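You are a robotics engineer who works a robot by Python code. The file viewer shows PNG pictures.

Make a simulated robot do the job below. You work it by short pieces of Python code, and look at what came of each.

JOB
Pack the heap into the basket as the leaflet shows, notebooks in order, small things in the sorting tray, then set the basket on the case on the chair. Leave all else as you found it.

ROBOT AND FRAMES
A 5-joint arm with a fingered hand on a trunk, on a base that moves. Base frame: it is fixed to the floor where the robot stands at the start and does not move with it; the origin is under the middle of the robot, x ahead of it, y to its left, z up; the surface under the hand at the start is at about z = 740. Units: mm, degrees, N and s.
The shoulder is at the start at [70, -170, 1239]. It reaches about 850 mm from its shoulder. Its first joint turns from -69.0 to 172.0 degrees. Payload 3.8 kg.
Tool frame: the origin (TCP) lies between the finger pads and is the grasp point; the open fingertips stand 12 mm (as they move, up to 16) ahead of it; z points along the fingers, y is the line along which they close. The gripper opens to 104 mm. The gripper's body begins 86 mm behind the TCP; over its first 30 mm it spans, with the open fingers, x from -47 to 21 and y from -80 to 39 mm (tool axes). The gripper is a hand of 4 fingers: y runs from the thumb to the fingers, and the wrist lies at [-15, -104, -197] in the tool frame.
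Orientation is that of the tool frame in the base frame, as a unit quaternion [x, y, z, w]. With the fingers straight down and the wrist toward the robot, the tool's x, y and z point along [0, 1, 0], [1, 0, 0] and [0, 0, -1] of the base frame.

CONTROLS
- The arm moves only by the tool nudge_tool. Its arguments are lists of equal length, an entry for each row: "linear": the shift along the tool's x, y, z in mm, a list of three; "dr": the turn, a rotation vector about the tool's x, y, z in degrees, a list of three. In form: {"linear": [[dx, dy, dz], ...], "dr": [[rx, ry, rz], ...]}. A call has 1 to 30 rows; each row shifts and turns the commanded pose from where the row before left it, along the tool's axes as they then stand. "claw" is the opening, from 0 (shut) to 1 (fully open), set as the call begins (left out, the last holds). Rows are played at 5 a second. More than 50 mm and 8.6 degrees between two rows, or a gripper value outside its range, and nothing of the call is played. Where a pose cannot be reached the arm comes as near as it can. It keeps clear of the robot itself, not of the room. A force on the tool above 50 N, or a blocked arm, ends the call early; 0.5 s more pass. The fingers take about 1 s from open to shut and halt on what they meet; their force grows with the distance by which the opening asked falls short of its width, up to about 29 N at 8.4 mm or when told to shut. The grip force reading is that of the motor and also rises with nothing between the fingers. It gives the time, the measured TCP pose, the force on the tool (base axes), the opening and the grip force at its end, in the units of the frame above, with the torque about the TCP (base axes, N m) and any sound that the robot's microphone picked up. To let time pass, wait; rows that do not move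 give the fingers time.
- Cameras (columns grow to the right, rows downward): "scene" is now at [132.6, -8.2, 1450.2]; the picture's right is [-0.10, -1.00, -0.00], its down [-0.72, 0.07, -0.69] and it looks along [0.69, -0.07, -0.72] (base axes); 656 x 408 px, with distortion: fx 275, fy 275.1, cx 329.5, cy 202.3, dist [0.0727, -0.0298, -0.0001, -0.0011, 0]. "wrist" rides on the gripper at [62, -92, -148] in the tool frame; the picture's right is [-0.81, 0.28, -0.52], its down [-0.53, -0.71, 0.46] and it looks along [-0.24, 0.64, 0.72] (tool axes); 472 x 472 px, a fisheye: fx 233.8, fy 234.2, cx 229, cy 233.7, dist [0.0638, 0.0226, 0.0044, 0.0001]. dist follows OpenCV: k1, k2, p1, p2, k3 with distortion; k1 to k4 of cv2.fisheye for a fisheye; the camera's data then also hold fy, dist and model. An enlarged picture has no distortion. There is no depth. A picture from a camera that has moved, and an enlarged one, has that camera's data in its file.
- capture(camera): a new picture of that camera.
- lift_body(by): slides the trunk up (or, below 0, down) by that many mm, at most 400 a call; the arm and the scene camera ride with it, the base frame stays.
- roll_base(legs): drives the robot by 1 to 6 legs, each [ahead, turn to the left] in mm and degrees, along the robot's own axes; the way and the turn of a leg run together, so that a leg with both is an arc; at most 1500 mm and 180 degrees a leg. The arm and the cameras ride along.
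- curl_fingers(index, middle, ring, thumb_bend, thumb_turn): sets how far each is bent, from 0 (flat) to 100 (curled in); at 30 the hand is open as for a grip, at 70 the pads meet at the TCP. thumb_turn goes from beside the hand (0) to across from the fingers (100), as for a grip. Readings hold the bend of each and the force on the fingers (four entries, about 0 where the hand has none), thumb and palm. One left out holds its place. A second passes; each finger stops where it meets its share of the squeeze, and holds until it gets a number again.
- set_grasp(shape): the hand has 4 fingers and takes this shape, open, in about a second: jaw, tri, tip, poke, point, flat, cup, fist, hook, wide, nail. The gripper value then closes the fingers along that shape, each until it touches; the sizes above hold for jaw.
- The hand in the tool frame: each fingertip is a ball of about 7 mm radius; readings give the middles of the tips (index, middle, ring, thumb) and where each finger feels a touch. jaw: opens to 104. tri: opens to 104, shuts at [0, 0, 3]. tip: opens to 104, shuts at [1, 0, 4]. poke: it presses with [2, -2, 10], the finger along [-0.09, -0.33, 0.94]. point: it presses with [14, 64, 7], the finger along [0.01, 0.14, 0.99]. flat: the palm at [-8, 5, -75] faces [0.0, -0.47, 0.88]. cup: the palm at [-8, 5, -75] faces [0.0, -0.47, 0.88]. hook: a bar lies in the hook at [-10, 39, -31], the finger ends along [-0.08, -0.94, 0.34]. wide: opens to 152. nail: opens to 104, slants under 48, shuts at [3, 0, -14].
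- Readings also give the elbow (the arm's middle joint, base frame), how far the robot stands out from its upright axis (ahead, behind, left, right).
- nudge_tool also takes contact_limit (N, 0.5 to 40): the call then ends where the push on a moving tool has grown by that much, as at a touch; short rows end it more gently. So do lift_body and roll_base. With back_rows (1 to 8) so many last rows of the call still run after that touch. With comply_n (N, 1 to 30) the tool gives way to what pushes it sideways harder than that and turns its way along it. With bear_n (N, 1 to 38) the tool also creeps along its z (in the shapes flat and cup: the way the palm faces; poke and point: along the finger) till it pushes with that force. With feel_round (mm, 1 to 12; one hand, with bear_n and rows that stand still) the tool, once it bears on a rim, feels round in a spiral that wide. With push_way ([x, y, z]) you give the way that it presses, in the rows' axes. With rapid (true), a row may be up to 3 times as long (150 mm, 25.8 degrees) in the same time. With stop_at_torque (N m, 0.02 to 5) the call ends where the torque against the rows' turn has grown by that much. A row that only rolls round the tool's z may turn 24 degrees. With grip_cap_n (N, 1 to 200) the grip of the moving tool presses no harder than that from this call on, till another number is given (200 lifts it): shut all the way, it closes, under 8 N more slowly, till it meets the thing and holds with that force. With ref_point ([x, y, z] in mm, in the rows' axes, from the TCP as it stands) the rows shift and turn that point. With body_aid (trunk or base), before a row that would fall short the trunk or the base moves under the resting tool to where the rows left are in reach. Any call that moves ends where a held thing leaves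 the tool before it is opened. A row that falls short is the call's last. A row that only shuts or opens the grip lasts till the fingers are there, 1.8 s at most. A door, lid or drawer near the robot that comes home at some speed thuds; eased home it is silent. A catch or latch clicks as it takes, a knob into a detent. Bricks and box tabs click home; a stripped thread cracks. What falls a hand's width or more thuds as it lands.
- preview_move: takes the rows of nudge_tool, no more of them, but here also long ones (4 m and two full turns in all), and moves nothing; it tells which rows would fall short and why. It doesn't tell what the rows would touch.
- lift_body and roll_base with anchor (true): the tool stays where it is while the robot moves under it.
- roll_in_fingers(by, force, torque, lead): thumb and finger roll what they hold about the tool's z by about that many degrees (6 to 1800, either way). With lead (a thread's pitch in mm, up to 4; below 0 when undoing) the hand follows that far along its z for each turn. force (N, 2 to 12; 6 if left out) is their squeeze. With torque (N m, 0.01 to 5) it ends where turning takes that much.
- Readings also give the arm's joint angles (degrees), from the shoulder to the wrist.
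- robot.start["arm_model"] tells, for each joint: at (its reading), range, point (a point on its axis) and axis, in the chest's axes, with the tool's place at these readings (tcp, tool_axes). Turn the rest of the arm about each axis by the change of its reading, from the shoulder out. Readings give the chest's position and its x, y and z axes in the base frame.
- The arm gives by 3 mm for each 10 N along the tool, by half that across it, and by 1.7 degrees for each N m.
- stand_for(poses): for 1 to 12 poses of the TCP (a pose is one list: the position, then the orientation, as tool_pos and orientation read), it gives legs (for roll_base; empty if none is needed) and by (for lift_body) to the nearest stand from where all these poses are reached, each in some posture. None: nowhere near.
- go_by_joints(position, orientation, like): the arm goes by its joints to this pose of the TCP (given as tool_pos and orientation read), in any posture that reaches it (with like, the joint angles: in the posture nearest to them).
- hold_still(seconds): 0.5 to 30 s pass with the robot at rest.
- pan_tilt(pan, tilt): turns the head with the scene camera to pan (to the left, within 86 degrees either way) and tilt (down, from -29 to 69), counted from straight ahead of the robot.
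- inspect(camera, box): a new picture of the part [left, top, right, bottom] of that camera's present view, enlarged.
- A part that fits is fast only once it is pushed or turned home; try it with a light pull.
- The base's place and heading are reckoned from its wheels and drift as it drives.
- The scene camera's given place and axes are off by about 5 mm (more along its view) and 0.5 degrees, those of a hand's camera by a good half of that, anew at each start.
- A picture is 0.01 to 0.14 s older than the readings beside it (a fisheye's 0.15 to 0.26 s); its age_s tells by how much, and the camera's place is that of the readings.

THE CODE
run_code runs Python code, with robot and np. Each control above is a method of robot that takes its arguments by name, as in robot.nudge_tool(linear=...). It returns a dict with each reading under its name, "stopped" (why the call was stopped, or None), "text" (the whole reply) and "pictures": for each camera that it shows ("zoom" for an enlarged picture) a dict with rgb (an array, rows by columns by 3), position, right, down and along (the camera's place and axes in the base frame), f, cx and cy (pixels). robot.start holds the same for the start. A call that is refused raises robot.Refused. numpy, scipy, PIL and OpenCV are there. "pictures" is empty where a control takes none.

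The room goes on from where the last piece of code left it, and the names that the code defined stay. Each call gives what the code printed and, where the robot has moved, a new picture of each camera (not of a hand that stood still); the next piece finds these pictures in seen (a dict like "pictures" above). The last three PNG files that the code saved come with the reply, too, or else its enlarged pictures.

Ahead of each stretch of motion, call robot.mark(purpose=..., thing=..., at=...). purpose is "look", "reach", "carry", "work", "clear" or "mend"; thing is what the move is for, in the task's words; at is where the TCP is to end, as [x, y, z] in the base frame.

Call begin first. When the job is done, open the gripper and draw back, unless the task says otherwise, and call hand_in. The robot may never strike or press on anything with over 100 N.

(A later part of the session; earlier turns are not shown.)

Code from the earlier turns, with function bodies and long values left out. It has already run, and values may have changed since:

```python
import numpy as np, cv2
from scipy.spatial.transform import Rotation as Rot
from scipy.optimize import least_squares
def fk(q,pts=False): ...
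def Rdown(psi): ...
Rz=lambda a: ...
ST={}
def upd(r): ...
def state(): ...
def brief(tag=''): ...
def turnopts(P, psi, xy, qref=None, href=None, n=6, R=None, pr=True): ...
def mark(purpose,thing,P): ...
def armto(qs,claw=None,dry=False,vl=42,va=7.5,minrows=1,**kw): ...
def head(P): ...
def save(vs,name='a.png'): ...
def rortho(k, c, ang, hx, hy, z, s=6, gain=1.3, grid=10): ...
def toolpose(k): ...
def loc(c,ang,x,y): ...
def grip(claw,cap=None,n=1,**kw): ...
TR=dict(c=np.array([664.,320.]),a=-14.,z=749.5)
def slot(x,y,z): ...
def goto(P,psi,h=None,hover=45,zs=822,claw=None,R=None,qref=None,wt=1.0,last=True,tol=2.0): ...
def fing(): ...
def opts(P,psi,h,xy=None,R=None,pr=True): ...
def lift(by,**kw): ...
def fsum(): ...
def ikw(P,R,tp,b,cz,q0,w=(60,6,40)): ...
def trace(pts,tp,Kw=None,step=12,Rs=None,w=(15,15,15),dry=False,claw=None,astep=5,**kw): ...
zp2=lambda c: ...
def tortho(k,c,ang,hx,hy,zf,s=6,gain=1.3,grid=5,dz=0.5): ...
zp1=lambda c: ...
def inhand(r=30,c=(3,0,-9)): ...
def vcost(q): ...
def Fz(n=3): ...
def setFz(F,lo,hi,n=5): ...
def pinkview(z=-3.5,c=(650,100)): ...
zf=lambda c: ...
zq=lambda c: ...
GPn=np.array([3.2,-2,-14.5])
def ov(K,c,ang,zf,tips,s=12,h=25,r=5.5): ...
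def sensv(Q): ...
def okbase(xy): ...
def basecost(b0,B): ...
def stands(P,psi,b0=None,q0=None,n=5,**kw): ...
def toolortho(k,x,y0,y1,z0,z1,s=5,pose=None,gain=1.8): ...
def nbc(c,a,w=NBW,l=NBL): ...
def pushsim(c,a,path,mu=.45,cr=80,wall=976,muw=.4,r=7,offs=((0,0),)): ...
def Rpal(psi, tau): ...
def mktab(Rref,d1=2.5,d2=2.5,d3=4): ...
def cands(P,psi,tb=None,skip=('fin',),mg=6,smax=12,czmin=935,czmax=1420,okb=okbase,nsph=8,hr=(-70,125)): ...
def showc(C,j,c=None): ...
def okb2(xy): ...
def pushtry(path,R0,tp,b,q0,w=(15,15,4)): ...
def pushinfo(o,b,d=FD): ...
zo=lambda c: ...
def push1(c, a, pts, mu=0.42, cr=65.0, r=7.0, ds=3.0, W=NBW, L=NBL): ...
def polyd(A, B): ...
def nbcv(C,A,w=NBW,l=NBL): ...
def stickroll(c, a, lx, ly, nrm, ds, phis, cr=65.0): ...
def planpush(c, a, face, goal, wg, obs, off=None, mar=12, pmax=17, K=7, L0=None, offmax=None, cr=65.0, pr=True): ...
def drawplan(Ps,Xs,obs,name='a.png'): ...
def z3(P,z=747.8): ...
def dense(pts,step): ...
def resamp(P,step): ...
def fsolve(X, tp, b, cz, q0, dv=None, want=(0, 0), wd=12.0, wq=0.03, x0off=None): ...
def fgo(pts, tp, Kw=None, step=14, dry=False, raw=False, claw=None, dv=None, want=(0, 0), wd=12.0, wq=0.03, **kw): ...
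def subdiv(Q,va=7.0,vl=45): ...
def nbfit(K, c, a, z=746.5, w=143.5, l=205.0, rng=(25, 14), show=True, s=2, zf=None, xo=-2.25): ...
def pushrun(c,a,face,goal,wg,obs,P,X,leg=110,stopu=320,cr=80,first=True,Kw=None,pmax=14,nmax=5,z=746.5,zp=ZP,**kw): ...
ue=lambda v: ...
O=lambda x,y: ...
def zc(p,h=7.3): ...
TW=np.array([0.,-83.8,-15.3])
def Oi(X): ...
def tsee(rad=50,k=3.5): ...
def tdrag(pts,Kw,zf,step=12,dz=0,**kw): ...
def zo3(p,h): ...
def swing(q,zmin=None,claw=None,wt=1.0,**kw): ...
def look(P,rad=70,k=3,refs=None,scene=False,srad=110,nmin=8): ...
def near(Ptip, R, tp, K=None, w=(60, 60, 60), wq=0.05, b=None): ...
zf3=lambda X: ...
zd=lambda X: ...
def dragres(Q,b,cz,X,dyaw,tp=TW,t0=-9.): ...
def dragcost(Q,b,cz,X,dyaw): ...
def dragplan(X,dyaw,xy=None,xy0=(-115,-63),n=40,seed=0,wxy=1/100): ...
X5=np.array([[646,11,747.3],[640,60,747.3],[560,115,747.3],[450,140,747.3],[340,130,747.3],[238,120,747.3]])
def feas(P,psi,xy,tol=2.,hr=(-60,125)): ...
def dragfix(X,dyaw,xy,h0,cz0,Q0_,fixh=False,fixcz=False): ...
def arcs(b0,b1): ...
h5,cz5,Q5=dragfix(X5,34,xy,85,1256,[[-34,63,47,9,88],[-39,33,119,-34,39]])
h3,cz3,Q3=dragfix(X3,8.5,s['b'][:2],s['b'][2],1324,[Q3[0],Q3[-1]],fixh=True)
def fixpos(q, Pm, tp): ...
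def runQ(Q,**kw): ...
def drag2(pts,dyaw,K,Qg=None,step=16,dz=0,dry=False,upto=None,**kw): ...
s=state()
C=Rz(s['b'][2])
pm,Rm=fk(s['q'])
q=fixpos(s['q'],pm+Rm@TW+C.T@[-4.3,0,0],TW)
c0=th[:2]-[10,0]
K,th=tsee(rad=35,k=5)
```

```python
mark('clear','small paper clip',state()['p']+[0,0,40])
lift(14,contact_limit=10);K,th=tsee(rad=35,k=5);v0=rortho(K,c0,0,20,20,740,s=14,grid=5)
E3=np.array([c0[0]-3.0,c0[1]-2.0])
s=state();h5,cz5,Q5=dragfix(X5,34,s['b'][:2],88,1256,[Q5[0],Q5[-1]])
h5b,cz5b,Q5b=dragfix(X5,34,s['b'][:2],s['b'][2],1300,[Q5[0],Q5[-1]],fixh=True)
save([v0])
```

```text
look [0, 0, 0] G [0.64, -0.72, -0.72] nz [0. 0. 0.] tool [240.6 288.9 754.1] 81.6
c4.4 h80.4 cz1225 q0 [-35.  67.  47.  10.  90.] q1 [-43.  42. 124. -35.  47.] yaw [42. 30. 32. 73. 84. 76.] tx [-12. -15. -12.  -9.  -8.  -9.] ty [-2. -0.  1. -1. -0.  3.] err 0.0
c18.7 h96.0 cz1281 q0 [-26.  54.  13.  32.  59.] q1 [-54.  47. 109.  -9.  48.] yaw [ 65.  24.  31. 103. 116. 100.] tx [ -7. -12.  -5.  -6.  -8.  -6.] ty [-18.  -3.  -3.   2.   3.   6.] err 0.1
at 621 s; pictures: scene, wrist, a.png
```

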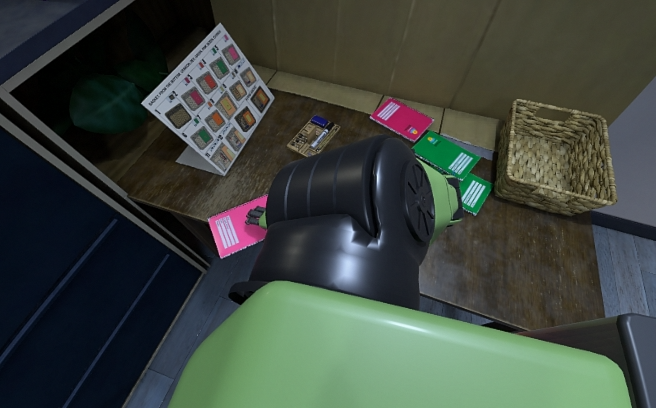

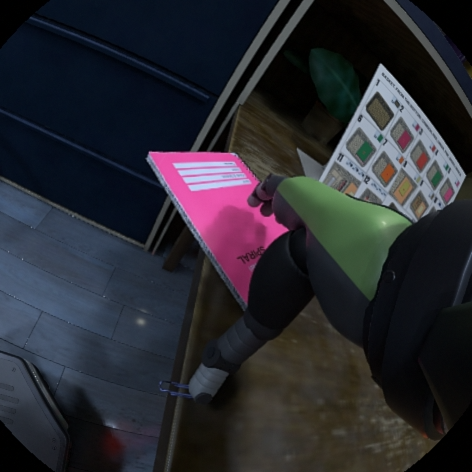

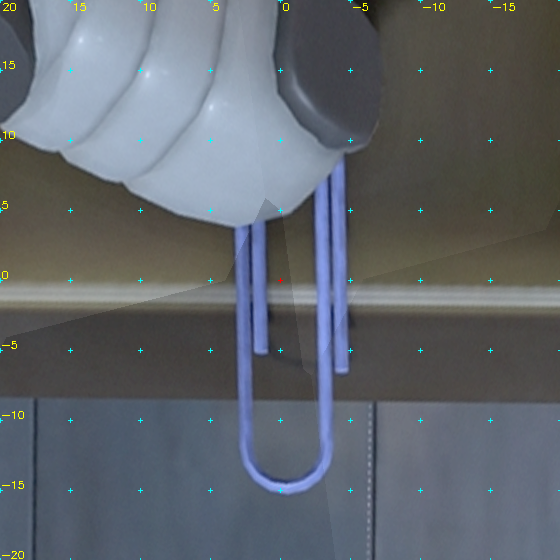

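```python
g=np.array([c0[0]-1.7-6.3,c0[1]-0.5]);R=Rdown(90.5);P=np.r_[g-(R@GPn)[:2],731]
mark('reach','small paper clip',P)
lift(42);upd(robot.set_grasp(shape='nail'))
o=opts(P,90.5,state()['b'][2])
goto(P,90.5,hover=22,zs=775,claw=0.15,qref=o[0]['q'])
Kz=look(np.r_[g,740],rad=35,k=5);fing();t=ST['r']['fingertips']
save([ov(Kz,g,0,zd,[t[0],t[3]],s=12,h=25)])
```

```text
h96 [-49  37 112 -27  42] cz1295 mg17 s9/38 cl131
rows 4 z 798..819 tilt max 8 clear (56, 'desk', 11)
goto stop: None p [218.2 205.8 754.2] yaw 90.4 z [0.1 0.2] b [-82. -46.  96.] cz 1319.2 q [-48.5  37.2 111.5 -27.1  41.6] F [-0.9, 0.3, -0.1] w 15.7 gf 0.0 
look [0, 0, 0] G [0.64, -0.72, -0.72] nz [0. 0. 0.] tool [218.4 206.7 753.9] 90.4
  ff [0.1, 0.0, 0.0, 0.0, 0.1, 0.0] touch None tips [3.4, 15.7, -14.4] [2.0, -15.6, -14.9]
tip local [-0.9 18.8] bottom rel 21.857202052551315
tip local [  0.7 -12.5] bottom rel 22.2587490776383
at 626 s; pictures: scene, wrist, a.png
```

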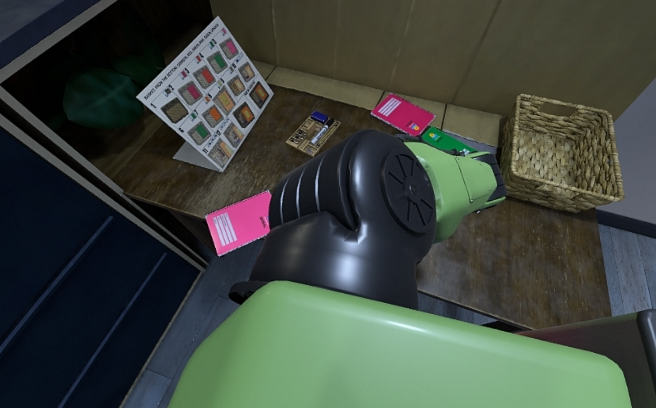

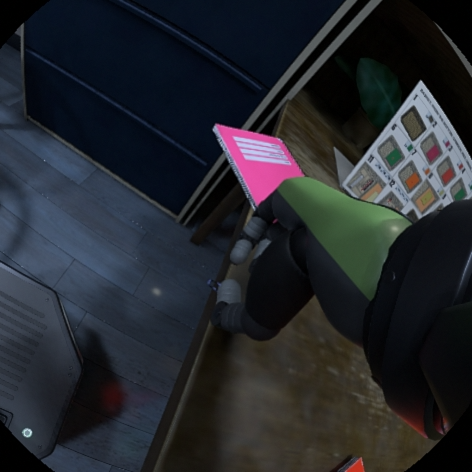

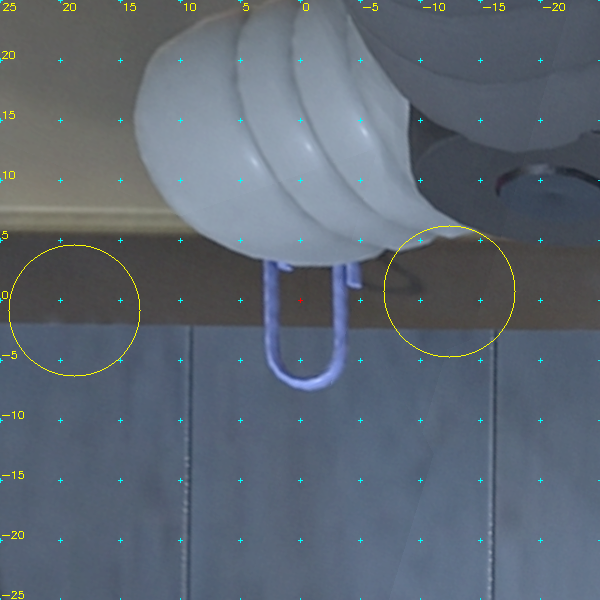

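```python
q,z=near(np.r_[g+[-0.9,-0.5],748],Rdown(89.5),GPn,Kz,w=(120,120,80),wq=.1)
assert z>756
armto(q,minrows=2);brief()
lift(734.5-state()['p'][2],contact_limit=2);brief();fing()
Kz=look(np.r_[g,740],rad=35,k=5);t=ST['r']['fingertips']
save([ov(Kz,g,0,zd,[t[0],t[3]],s=12,h=25),cv2.resize(inhand(25)['rgb'],(600,600))])
```

```text
near q [-47.7  35.6 110.2 -26.9  40.6] dq [ 0.8 -1.6 -1.3  0.2 -1. ] tip [214.9 203.  761.8] rot err [ 0.  0. -0.] yaw 89.5
rows 2 z 748..756 tilt max 0 clear (11, 'desk', 12)
 stop: None p [217.4 205.1 746.1] yaw 89.5 z [ 0.2 -0.3] b [-82.1 -46.1  96. ] cz 1319.2 q [-47.7  35.5 110.1 -27.2  40.4] F [-0.2, -0.2, 0.6] w 15.9 gf 0.0 
 stop: None p [216.6 203.3 735. ] yaw 89.5 z [ 0.2 -0.3] b [-81.6 -46.8  96. ] cz 1307.1 q [-47.7  35.4 110.1 -27.1  40.3] F [-0.1, 0.3, 0.1] w 15.9 gf 0.1 
  ff [0.0, 0.0, 0.1, 0.0, 0.0, 0.0] touch None tips [3.4, 15.7, -14.4] [2.0, -15.6, -14.9]
look [0, 0, 0] G [0.64, -0.72, -0.72] nz [0. 0. 0.] tool [218.1 203.2 735.2] 89.5
tip local [-0.9 15.4] bottom rel 3.0296560587150907
tip local [  0.2 -15.9] bottom rel 3.6800834137650327
at 628 s; pictures: scene, wrist, a.png
```

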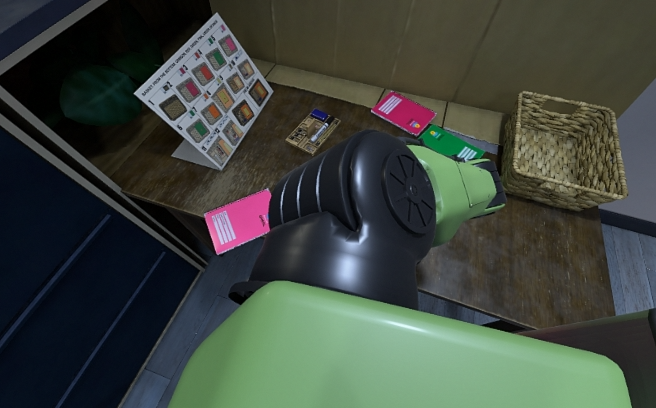

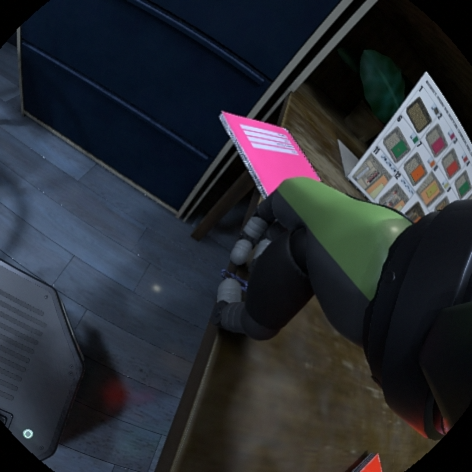

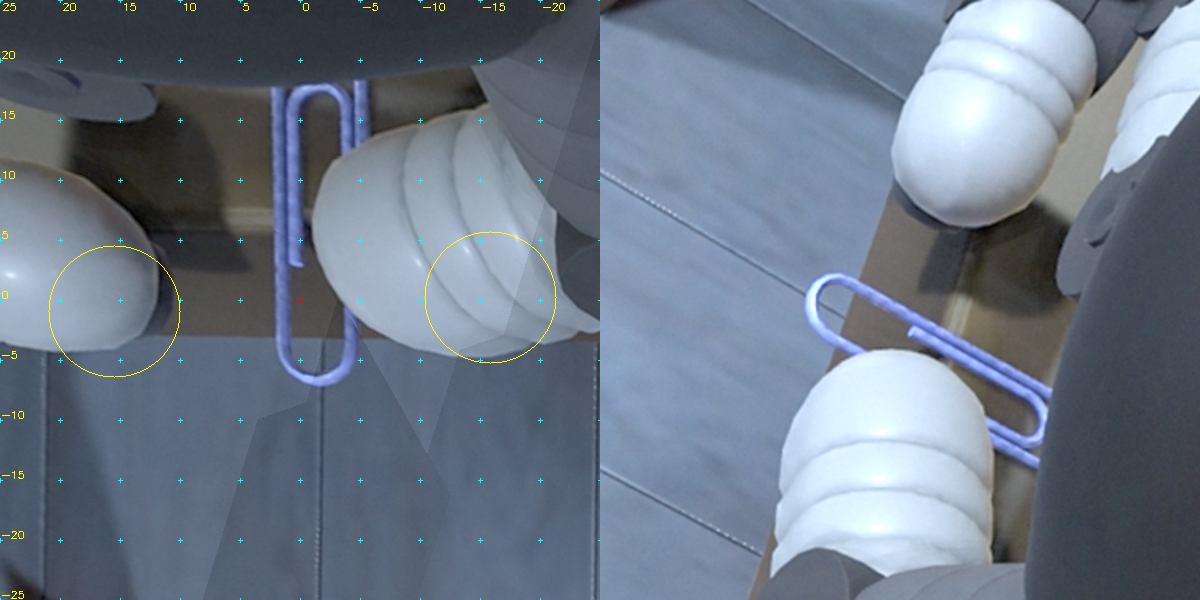

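```python
lift(-3.7);brief();fing()
if max(ST['r']['finger forces'])<.6:
    grip(0,cap=2,n=7);brief();fing()
save([inhand(25)])
```

```text
stop: None p [217.2 204.1 731.7] yaw 89.6 z [ 0.2 -0.3] b [-82.2 -45.9  96. ] cz 1302.2 q [-47.9  35.8 110.4 -27.3  40.7] F [-0.3, -0.5, 0.1] w 15.9 gf 0.1 
  ff [0.0, 0.0, 0.0, 0.1, 0.0, 0.0] touch None tips [3.4, 15.7, -14.4] [2.0, -15.6, -14.9]
 stop: None p [217.1 204.1 731.7] yaw 89.6 z [ 0.2 -0.3] b [-82.2 -46.   96. ] cz 1302.2 q [-47.9  35.8 110.4 -27.3  40.7] F [0.4, 0.1, 1.1] w 1.0 gf 2.5 
  ff [3.3, 0.1, 0.0, 0.0, 1.7, 0.1] touch [[2.9, 0.6, -7.7], None, None, [1.5, -6.5, -7.8]] tips [4.3, 6.3, -12.6] [2.2, -11.1, -15.1]
at 631 s; pictures: scene, wrist, a.png
```

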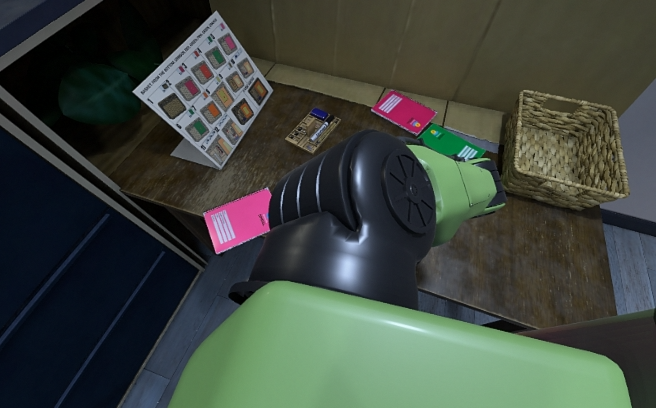

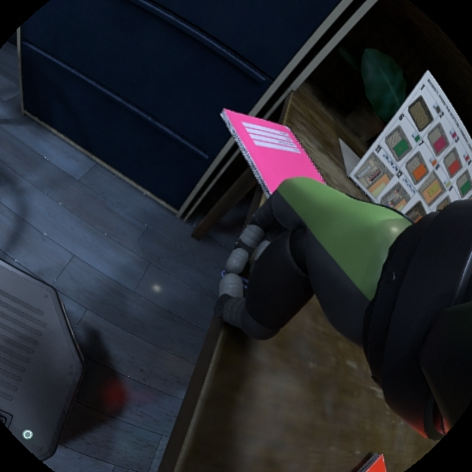

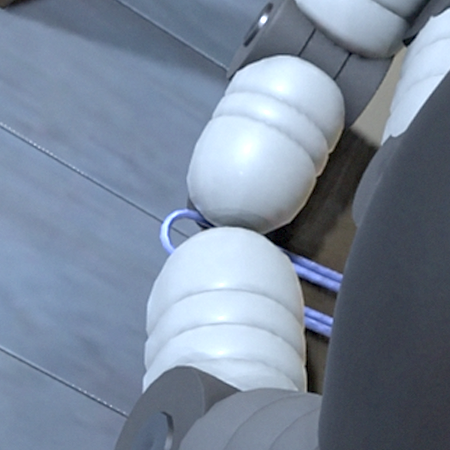

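```python
CLs=np.array([-4.0,-3.0,-8.0])
tg=slot(-72,-43.5,753)
mark('carry','small paper clip',tg)
lift(6,contact_limit=8);brief();fing()
s=state();C=Rz(s['b'][2]);pm,Rm=fk(s['q'])
Q=[];q=s['q']
for d in ([6,0,2],[18,0,7],[36,0,15],[54,0,24],[64,0,29]):
    q=fixpos(q,pm+Rm@GPn+C.T@np.array(d,float),GPn);Q.append(q)
runQ(Q);brief();fing()
for psi in (76,66,86,-14): 
    print(psi);R=Rdown(psi);turnopts(tg-R@CLs,psi,state()['b'][:2],n=3,qref=state()['q'],href=96)
save([inhand(25)])
```

```text
stop: None p [217.8 204.3 736.4] yaw 89.6 z [ 0.2 -0.3] b [-82.7 -46.   96. ] cz 1306.7 q [-48.   35.9 110.5 -27.3  40.8] F [0.8, 0.0, 0.3] w 1.0 gf 2.3 
  ff [3.4, 0.0, 0.0, 0.0, 1.6, 0.1] touch [[2.7, 1.2, -8.7], None, None, [1.6, -6.1, -7.8]] tips [4.3, 6.3, -12.6] [2.2, -11.1, -15.1]
 stop: None p [283.6 203.3 767.3] yaw 102.2 z [13.4 -3.9] b [-82.3 -45.8  96. ] cz 1306.6 q [-53.3  52.9 113.6 -31.9  39.8] F [0.0, -0.4, -0.4] w 1.0 gf 2.2 
  ff [3.4, 0.0, 0.1, 0.1, 1.6, 0.1] touch [[2.8, 1.3, -7.8], None, None, [1.7, -6.7, -8.1]] tips [4.3, 6.3, -12.6] [2.6, -11.5, -15.1]
76
  c1.6 h102 [-51.  74.  52.  22.  94.] cz1219 mg15 [ 5. 10.] (133, 'fin', 7)
  c1.7 h97 [-53.  80.  58.  19.  97.] cz1200 mg13 [5. 9.] (133, 'fin', 7)
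  c1.9 h107 [-49.  67.  43.  27.  92.] cz1240 mg17 [ 5. 12.] (133, 'fin', 7)
66
  c1.8 h107 [-49.  66.  47.  17.  99.] cz1253 mg17 [ 5. 11.] (136, 'fin', 7)
  c1.9 h102 [-52.  73.  56.  12. 102.] cz1230 mg14 [5. 9.] (136, 'fin', 7)
  c2.2 h112 [-47.  61.  38.  22.  97.] cz1267 mg19 [ 5. 13.] (136, 'fin', 7)
86
  c1.8 h102 [-52.  75.  48.  32.  88.] cz1203 mg14 [ 5. 11.] (130, 'fin', 7)
  c1.8 h97 [-52.  81.  54.  29.  90.] cz1185 mg14 [ 5. 10.] (130, 'fin', 7)
  c2.0 h92 [-53.  88.  60.  26.  93.] cz1161 mg13 [5. 9.] (130, 'fin', 7)
-14
  c2.7 h82 [ 19.  39.  53. -71.  83.] cz1258 mg44 [ 8. 24.] (144, 'fin', 7)
  c2.7 h82 [ 19.  39.  51. -70.  83.] cz1263 mg45 [ 8. 23.] (144, 'fin', 7)
  c2.7 h83 [ 19.  39.  48. -68.  84.] cz1274 mg46 [ 8. 21.] (144, 'fin', 7)
at 633 s; pictures: scene, wrist, a.png
```

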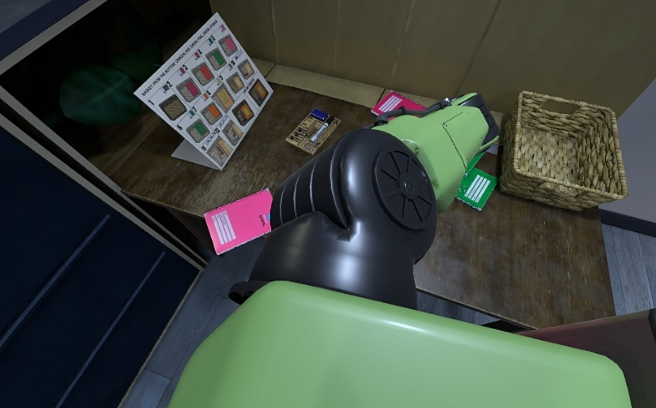

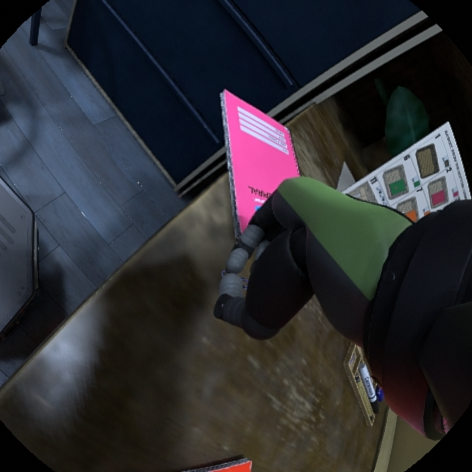

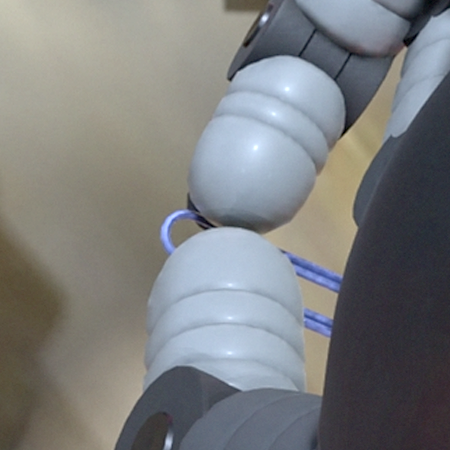

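```python
R=Rdown(-14);P=tg-R@CLs
goto(P,-14,h=81.5,hover=28,zs=800,qref=[19,39,53,-71,83]);fing()
Kw=look(np.r_[tg[:2],745],rad=70,k=3);pt,Rt=toolpose(Kw);print('clip',Rz(-TR['a'])[:2,:2]@((pt+Rt@CLs)[:2]-TR['c']),(pt+Rt@CLs)[2])
save([rortho(Kw,tg[:2],TR['a'],45,45,749.5,s=7,grid=10),cv2.resize(inhand(30)['rgb'],(630,630))])
```

```text
rows 16 z 800..835 tilt max 16 clear (45, 'fin', 12)
goto stop: None p [586.  298.  772.5] yaw -14.1 z [-0.1  0.2] b [-80.6 -46.3  81.5] cz 1280.1 q [ 19.2  39.   53.9 -72.4  82.6] F [-0.1, -1.3, -0.4] w 1.0 gf 2.1 
  ff [3.7, 0.1, 0.1, 0.0, 1.6, 0.1] touch [[2.7, 1.4, -7.9], None, None, [1.7, -5.7, -8.0]] tips [4.3, 6.3, -12.6] [2.6, -11.5, -15.1]
look [0, 5, 0] G [0.64, -0.72, -0.72] nz [0. 0. 0.] tool [584.6 298.2 774.6] -14.1
clip [-73.5 -41.7] 782.5756807211038
at 640 s; pictures: scene, wrist, a.png
```

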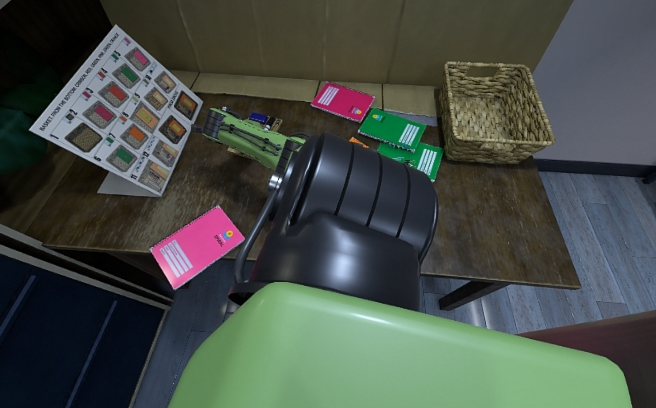

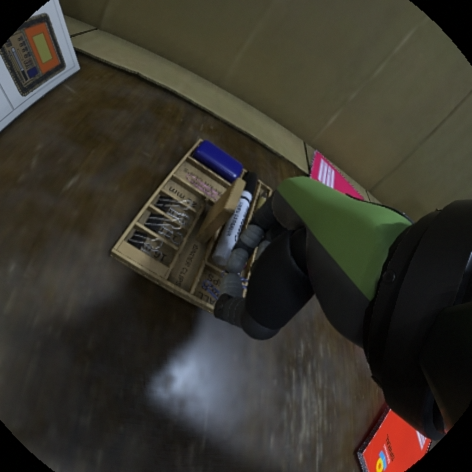

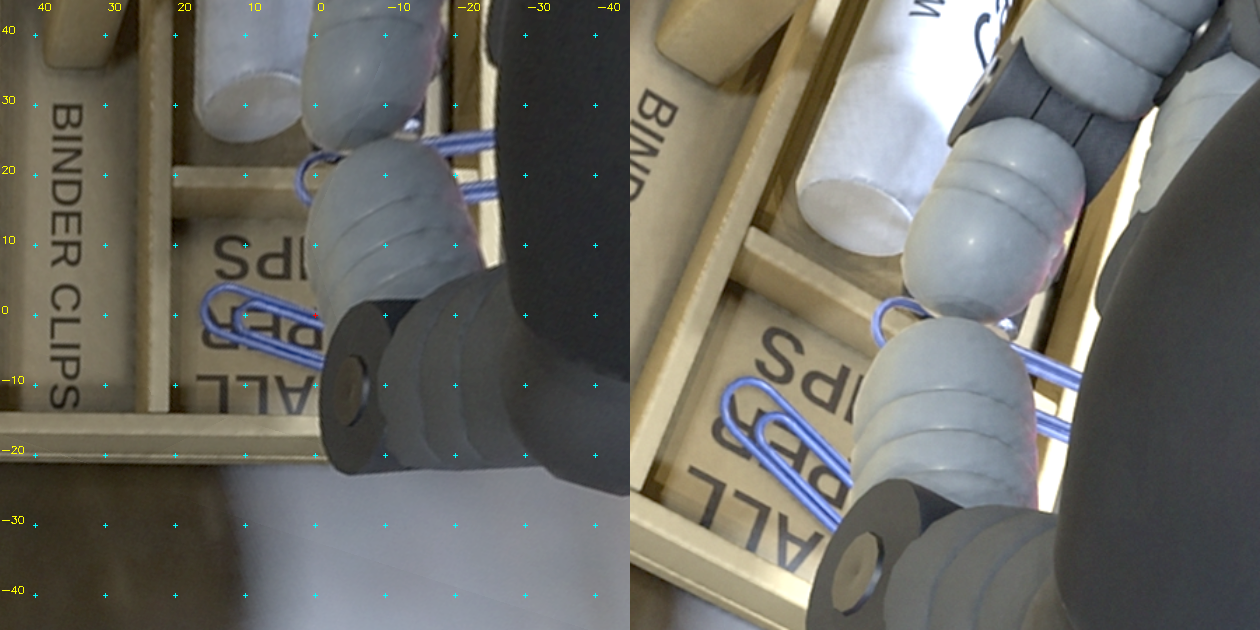

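```python
q,z=near(np.r_[loc(tg,TR['a'],1,-1),753],Rdown(-14),CLs,Kw,w=(120,120,60),wq=.15)
assert z>765
armto(q,minrows=2);s=state()
lift(752.5-(s['p']+s['R']@CLs)[2]-1,contact_limit=3);brief();fing()
v0=inhand(35)
grip(0.11,cap=200,n=3);brief();fing()
v1=inhand(35)
mark('clear','small paper clip',state()['p']+[0,0,60])
lift(62);Kw=look(np.r_[tg[:2],745],rad=60,k=3)
save([v0,v1,cv2.resize(rortho(Kw,tg[:2],TR['a'],45,45,745,s=7,grid=10),(450,450))])
```

```text
near q [ 18.9  39.2  53.7 -72.1  82.4] dq [-0.3  0.2 -0.2  0.3 -0.2] tip [582.5 291.7 780.5] rot err [-0. -0.  0.] yaw -14.0
rows 2 z 772..773 tilt max 0 clear (-4, 'fin', 12)
 stop: the force on the tool changed by as much as was asked; the commanded pose is now the measured one p [587.6 294.3 748.6] yaw -13.8 z [ 0.2 -0.3] b [-81.3 -46.5  81.5] cz 1253.5 q [ 18.7  39.4  54.5 -72.7  82.3] F [-0.1, 0.6, -0.1] w 0.6 gf 1.7 
  ff [4.3, 0.1, 0.0, 0.0, 1.8, 0.0] touch [[2.7, 1.8, -7.6], None, None, [1.5, -6.5, -6.7]] tips [4.5, 5.5, -12.9] [2.6, -11.5, -15.1]
 stop: None p [587.7 293.4 747.9] yaw -13.8 z [ 0.1 -0.4] b [-81.2 -46.6  81.5] cz 1253.6 q [ 18.8  39.3  54.4 -72.7  82.2] F [-1.0, -0.2, 1.2] w 12.0 gf 0.1 
  ff [0.5, 0.1, 0.1, 0.0, 0.0, 0.1] touch [[6.9, 23.7, -10.4], None, None, None] tips [3.7, 12.9, -14.3] [2.6, -14.6, -14.6]
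look [7, 5, 4] G [0.91, -4.46, -0.27] nz [-0.6 -0.6 -0.4] tool [585.3 295.4 808.1] -13.3
at 646 s; pictures: scene, wrist, a.png
```

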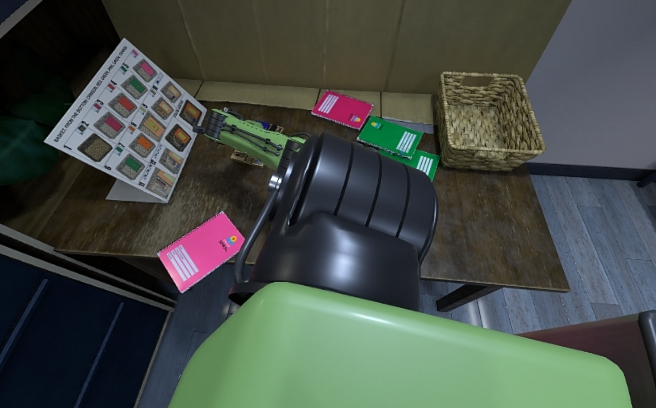

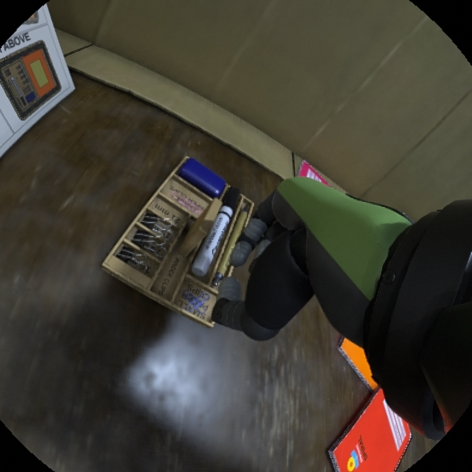

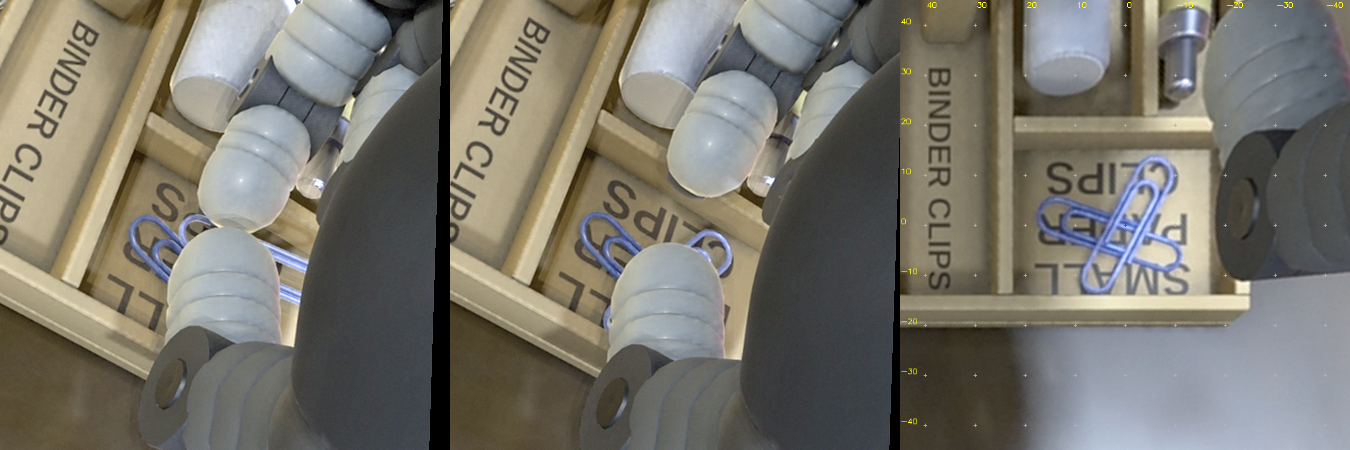

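```python
c5=np.array([639.2,15.2]);X5[0,:2]=loc(c5,-34,9,0);X5[-1]=[240,150,747.3];X5[-2,1]=145
s=state();h5,cz5,Q5=dragfix(X5,34,s['b'][:2],s['b'][2],1230,[Q5[0],Q5[-1]],fixh=True)
mark('reach','large paper clip',X5[0]+[60,55,0])
swing(Q5[0],zmin=805);upd(robot.set_grasp(shape='wide'));brief()
head(X5[0]);Kw,Ks=look([600,0,745],rad=130,k=2,scene=True,srad=200)
lift(cz5+22-state()['cz']);K,th=tsee();print(th);fing()
save([ov(K,c5,-34,zd,[[0.8,-84.9,-14.9]],s=9,h=35,r=7)])
```

```text
c4.6 h81.9 cz1230 q0 [-35.  66.  47.   6.  95.] q1 [-38.  39. 122. -42.  49.] yaw [36. 27. 31. 32. 63. 70.] tx [-12. -15. -12.  -8.  -6.  -8.] ty [-1. -0. -0. -1. -0.  3.] err 0.0
rows 12 z 805..836 tilt max 15 clear (21, 'fin', 12)
 stop: None p [715.4  61.  835.6] yaw 35.8 z [10.1  5.5] b [-80.6 -51.2  81.9] cz 1316.6 q [-35.4  66.1  47.    5.6  94.8] F [0.6, -0.8, 0.7] w 150.1 gf 0.1 
look [161, 121, 28, 25, 87, 86] G [-0.01, -1.75, -0.49] nz [0.  0.5 0.2] tool [714.8  61.1 836.4] 35.6
look [0, 0, 0] G [-0.01, -1.75, -0.49] nz [0. 0. 0.] tool [714.4  60.2 772.8] 35.6
[644.9  10.9 770.8]
  ff [0.0, 0.0, 0.0, 0.0, 0.0, 0.1] touch None tips [6.1, 81.7, -15.2] [-0.4, -83.8, -15.3]
tip local [ 6. -1.] bottom rel 23.657548553548736
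at 652 s; pictures: scene, wrist, a.png
```

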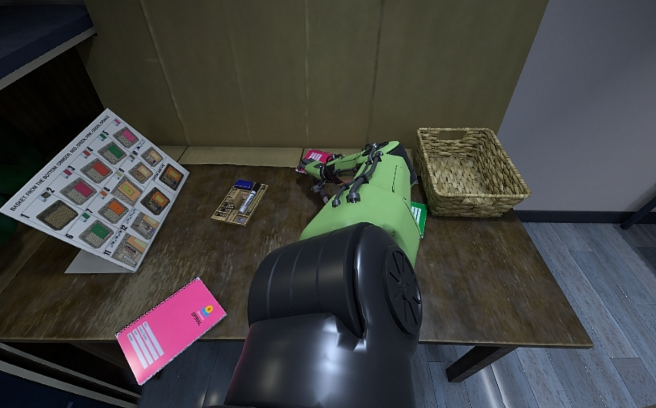

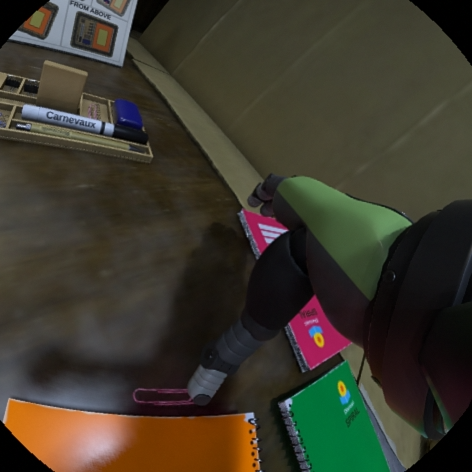

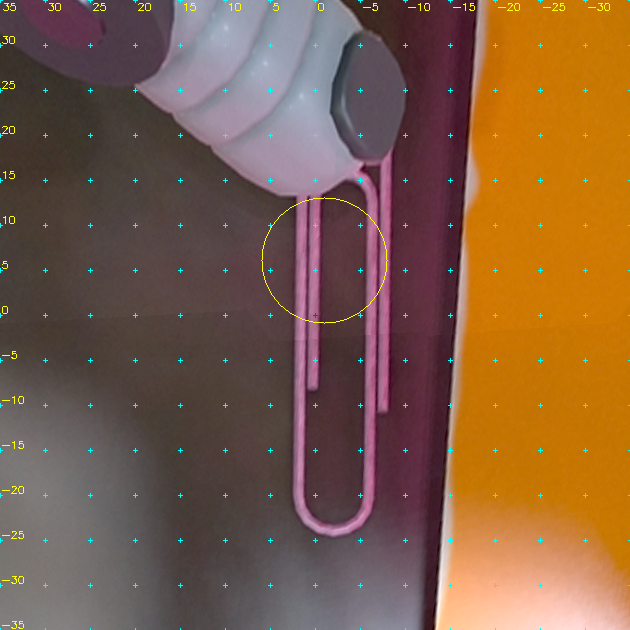

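```python
def tstep(d,n=2,**kw):
    s=state();C=Rz(s['b'][2]);pm,Rm=fk(s['q']);q0=s['q']
    q=least_squares(lambda q:np.r_[(fk(q)[0]+fk(q)[1]@TW-pm-Rm@TW-C.T@np.array(d,float))*5,(q-q0)*.1,Rot.from_matrix(fk(q)[1]@Rm.T).as_rotvec()*20],q0).x
    return runQ(np.linspace(q0,q,n+1)[1:],**kw)
tgt=loc(c5,-34,9,-2.7);tstep(np.r_[tgt-th[:2],-6])
s=state();lift(746.0-(s['p']+s['R']@TW)[2]);brief();fing()
K,th=tsee();print(th)
save([ov(K,c5,-34,zd,[TW],s=9,h=35,r=7)])
```

```text
stop: None p [714.8  57.4 749.1] yaw 35.1 z [10.7  5.2] b [-81.7 -48.1  81.7] cz 1235.6 q [-34.2  65.   45.9   5.6  93.4] F [0.1, -0.3, 1.3] w 151.8 gf 0.1 
  ff [0.1, 0.1, 0.0, 0.0, 1.7, 0.0] touch [None, None, None, [-0.6, -85.5, -9.5]] tips [6.1, 81.7, -15.2] [0.1, -84.0, -16.1]
look [0, 0, 0] G [-0.01, -1.75, -0.49] nz [0. 0. 0.] tool [714.2  55.8 749.1] 35.1
[644.3   7.2 746.9]
tip local [ 8.7 -3.8] bottom rel 0.4422279157142839
at 654 s; pictures: scene, wrist, a.png
```

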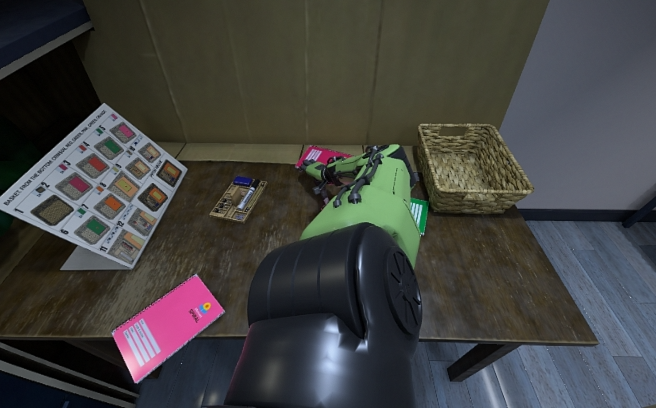

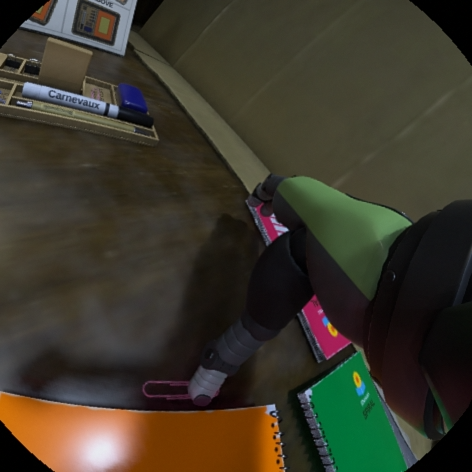

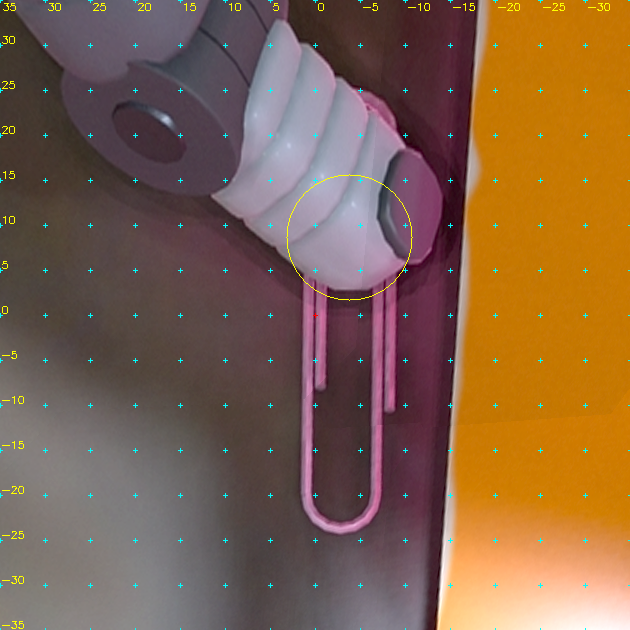

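```python
mark('work','large paper clip',[270,230,745])
pts5=[(640,60),(560,115),(450,140),(350,146),(275,150)]
Qx=drag2(pts5,34,K,Qg=Q5[1:],step=18,dz=-.5,upto=3)
K,th=tsee();print(th)
save([ov(K,th[:2]-[10,0],0,zd,[TW],s=8,h=40,r=7)])
```

```text
yaw [35. 26. 31. 32. 61. 69.] tx [-12. -15. -12.  -8.  -6.  -8.] ty [-2. -0. -0. -0.  0.  2.] err 0.0 q1 [-38.  45. 118. -38.  55.]
rows 17
 stop: None p [518.7 182.4 743.5] yaw 32.6 z [6.8 3.8] b [-81.9 -48.2  81.7] cz 1235.7 q [-39.7  64.6  96.7 -43.1  98.6] F [1.2, -0.4, 4.2] w 151.7 gf 0.0 
  ff [0.1, 0.1, 0.1, 0.1, 4.6, 0.1] touch [None, None, None, [0.1, -84.2, -8.6]] tips [6.1, 81.7, -15.2] [-0.2, -83.7, -15.0]
look [17, 0, 17] G [0.02, -1.0, -0.5] nz [0.2 1.4 0.9] tool [520.7 184.9 744.1] 32.8
[449.1 138.9 747.7]
tip local [10.  0.] bottom rel 1.1941948425841247
at 658 s; pictures: scene, wrist, a.png
```

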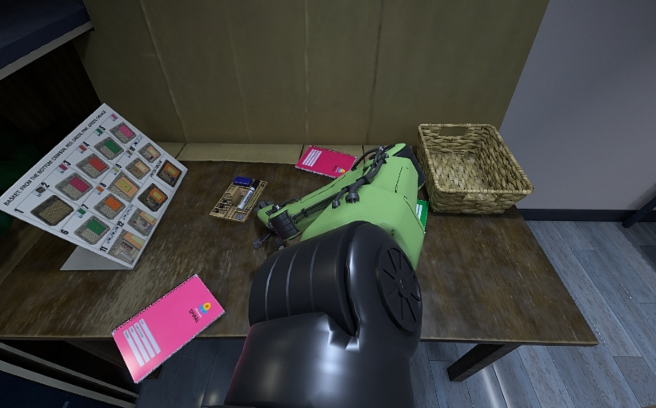

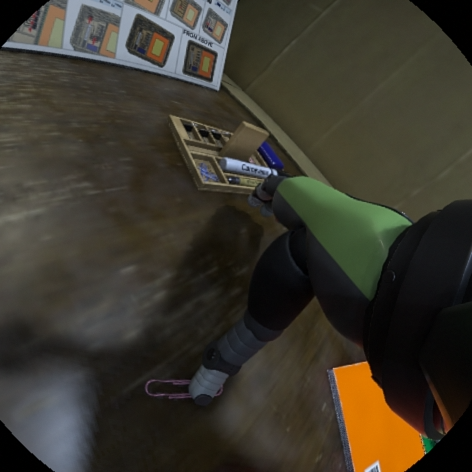

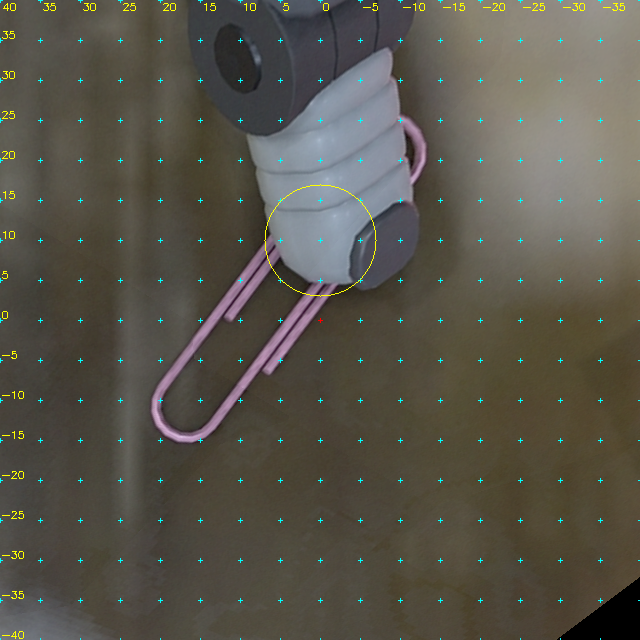

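```python
s=state();_,_,Qg=dragfix(np.array([[449,139,747.3],[390,144,747.3],[330,148,747.3],[270,150,747.3]]),37.5,s['b'][:2],s['b'][2],s['cz'],[s['q'],[-38,45,118,-38,55]],fixh=True,fixcz=True)
Qx=drag2([(390,144),(330,148),(270,150)],37.5,K,Qg=Qg[1:],step=18,dz=1)
K,th=tsee();print(th)
save([ov(K,th[:2]-[22,0],0,zd,[TW],s=8,h=40,r=7)])
```

```text
c2.1 h81.7 cz1236 q0 [-39.  64.  97. -45.  98.] q1 [-38.  44. 118. -38.  53.] yaw [32. 37. 63. 70.] tx [-8. -6. -6. -8.] ty [-1. -1.  0.  2.] err 0.0
yaw [33. 37. 64. 70.] tx [-8. -5. -6. -8.] ty [-0. -1.  0.  2.] err 0.0 q1 [-39.  44. 118. -38.  53.]
rows 15
 stop: None p [297.  230.4 743.4] yaw 70.2 z [1.1 8.2] b [-81.6 -47.5  81.7] cz 1235.7 q [-38.3  44.1 118.3 -38.   53. ] F [0.9, -0.3, 2.7] w 151.8 gf 0.1 
  ff [0.0, 0.0, 0.0, 0.0, 2.9, 0.0] touch [None, None, None, [-0.6, -85.3, -8.8]] tips [6.1, 81.7, -15.2] [-0.2, -83.7, -15.0]
look [0, 0, 0] G [0.02, -1.0, -0.5] nz [0. 0. 0.] tool [298.8 230.5 743.8] 70.2
[270.4 150.3 747.1]
tip local [22.  0.] bottom rel 0.6397418839773081
at 662 s; pictures: scene, wrist, a.png
```

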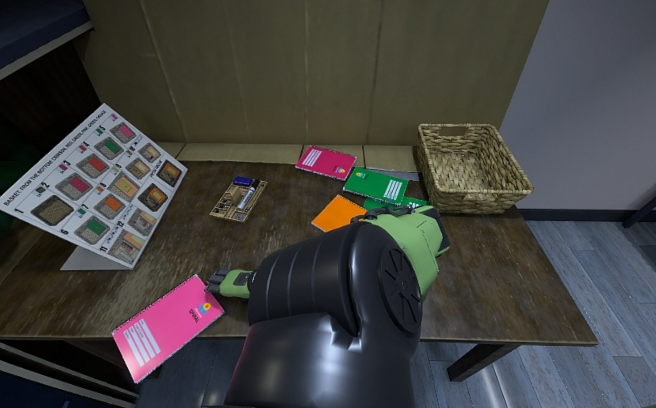

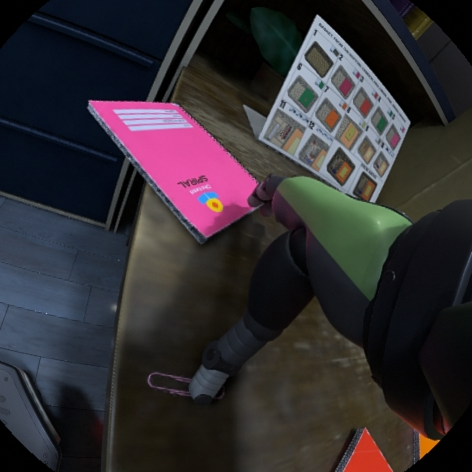

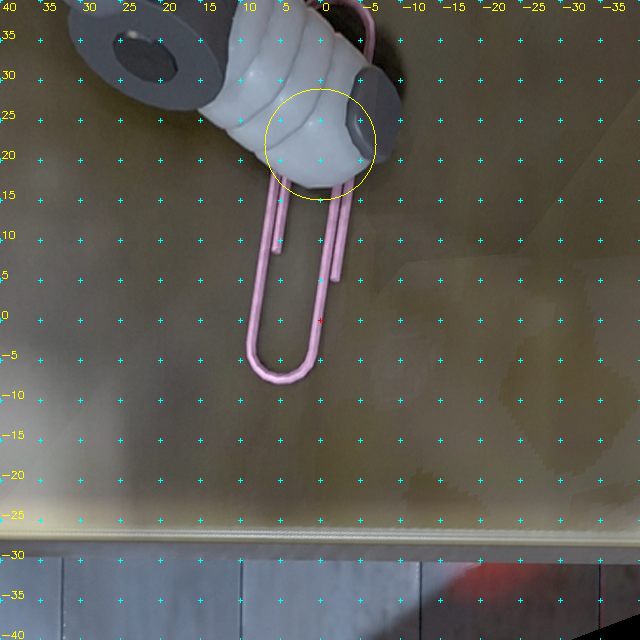

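```python
c0=th[:2]-[50,0]
Qx=drag2([th[:2]+[-18,0],th[:2]+[-35.5,0]],7,K,step=10)
K,th=tsee(rad=40,k=4.5);print(th)
save([ov(K,c0,0,zd,[TW],s=12,h=25,r=7)])
```

```text
yaw [70. 76. 77.] tx [ -8. -10. -10.] ty [2. 0. 0.] err 0.0 q1 [-38.  36. 122. -37.  39.]
rows 5
 stop: None p [254.1 235.8 747.7] yaw 77.1 z [ 2.1 10.4] b [-81.5 -47.3  81.7] cz 1235.6 q [-38.   36.  121.6 -37.1  39.1] F [-0.7, 0.0, 1.2] w 152.0 gf 0.0 
  ff [0.0, 0.0, 0.1, 0.0, 1.9, 0.0] touch [None, None, None, [1.1, -84.7, -9.0]] tips [6.1, 81.7, -15.2] [1.2, -84.1, -16.7]
look [0, 0, 0] G [0.02, -1.0, -0.5] nz [0. 0. 0.] tool [254.7 235.5 747.2] 77.1
[235.7 152.5 746.9]
tip local [15.3  2.2] bottom rel 0.3639590488492104
at 663 s; pictures: scene, wrist, a.png
```

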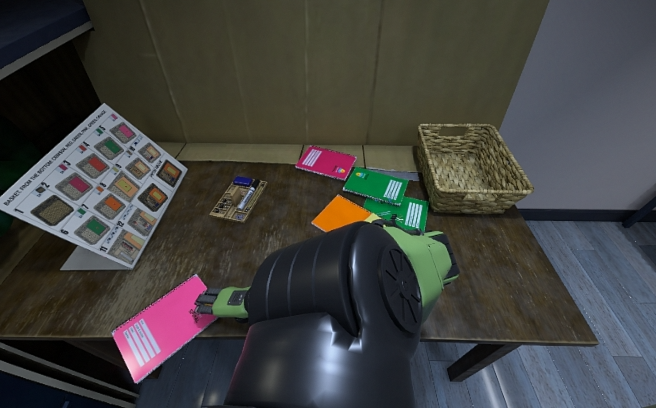

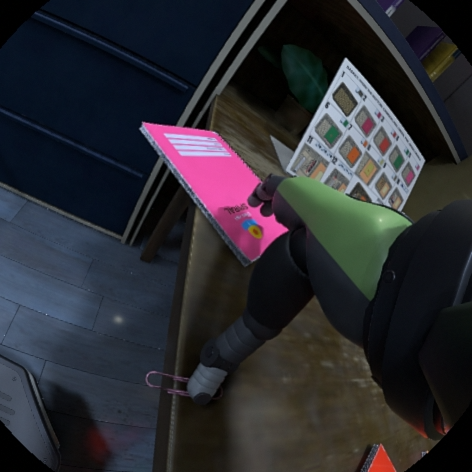

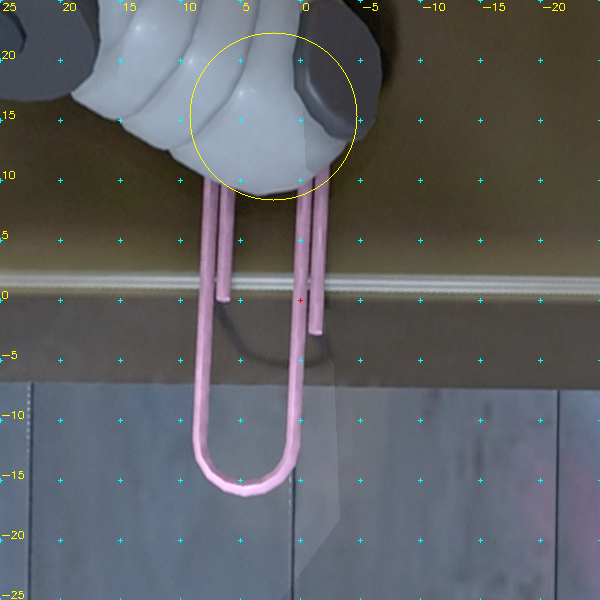

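```python
g=np.array([c0[0]+0.9-7.5,c0[1]+4.2]);R=Rdown(88);P=np.r_[g-(R@GPn)[:2],731]
for h in (state()['b'][2],85,88,91): opts(P,88,h)
mark('clear','large paper clip',state()['p']+[0,0,55])
lift(12,contact_limit=10);K,th=tsee(rad=40,k=4.5);save([rortho(K,c0,0,25,25,740,s=12,grid=5)])
```

```text
h82 [-55  59 139 -45  54] cz1166 mg5 s8/17 cl131
  h85 [-55  48 131 -38  45] cz1212 mg11 s7/21 cl131
  h88 [-53  40 122 -32  40] cz1256 mg13 s8/27 cl131
  h91 [-50  33 111 -25  35] cz1305 mg16 s9/44 cl131
look [0, 0, 0] G [0.02, -1.0, -0.5] nz [0. 0. 0.] tool [254.8 235.4 758.3] 77.0
at 664 s; pictures: scene, wrist, a.png
```

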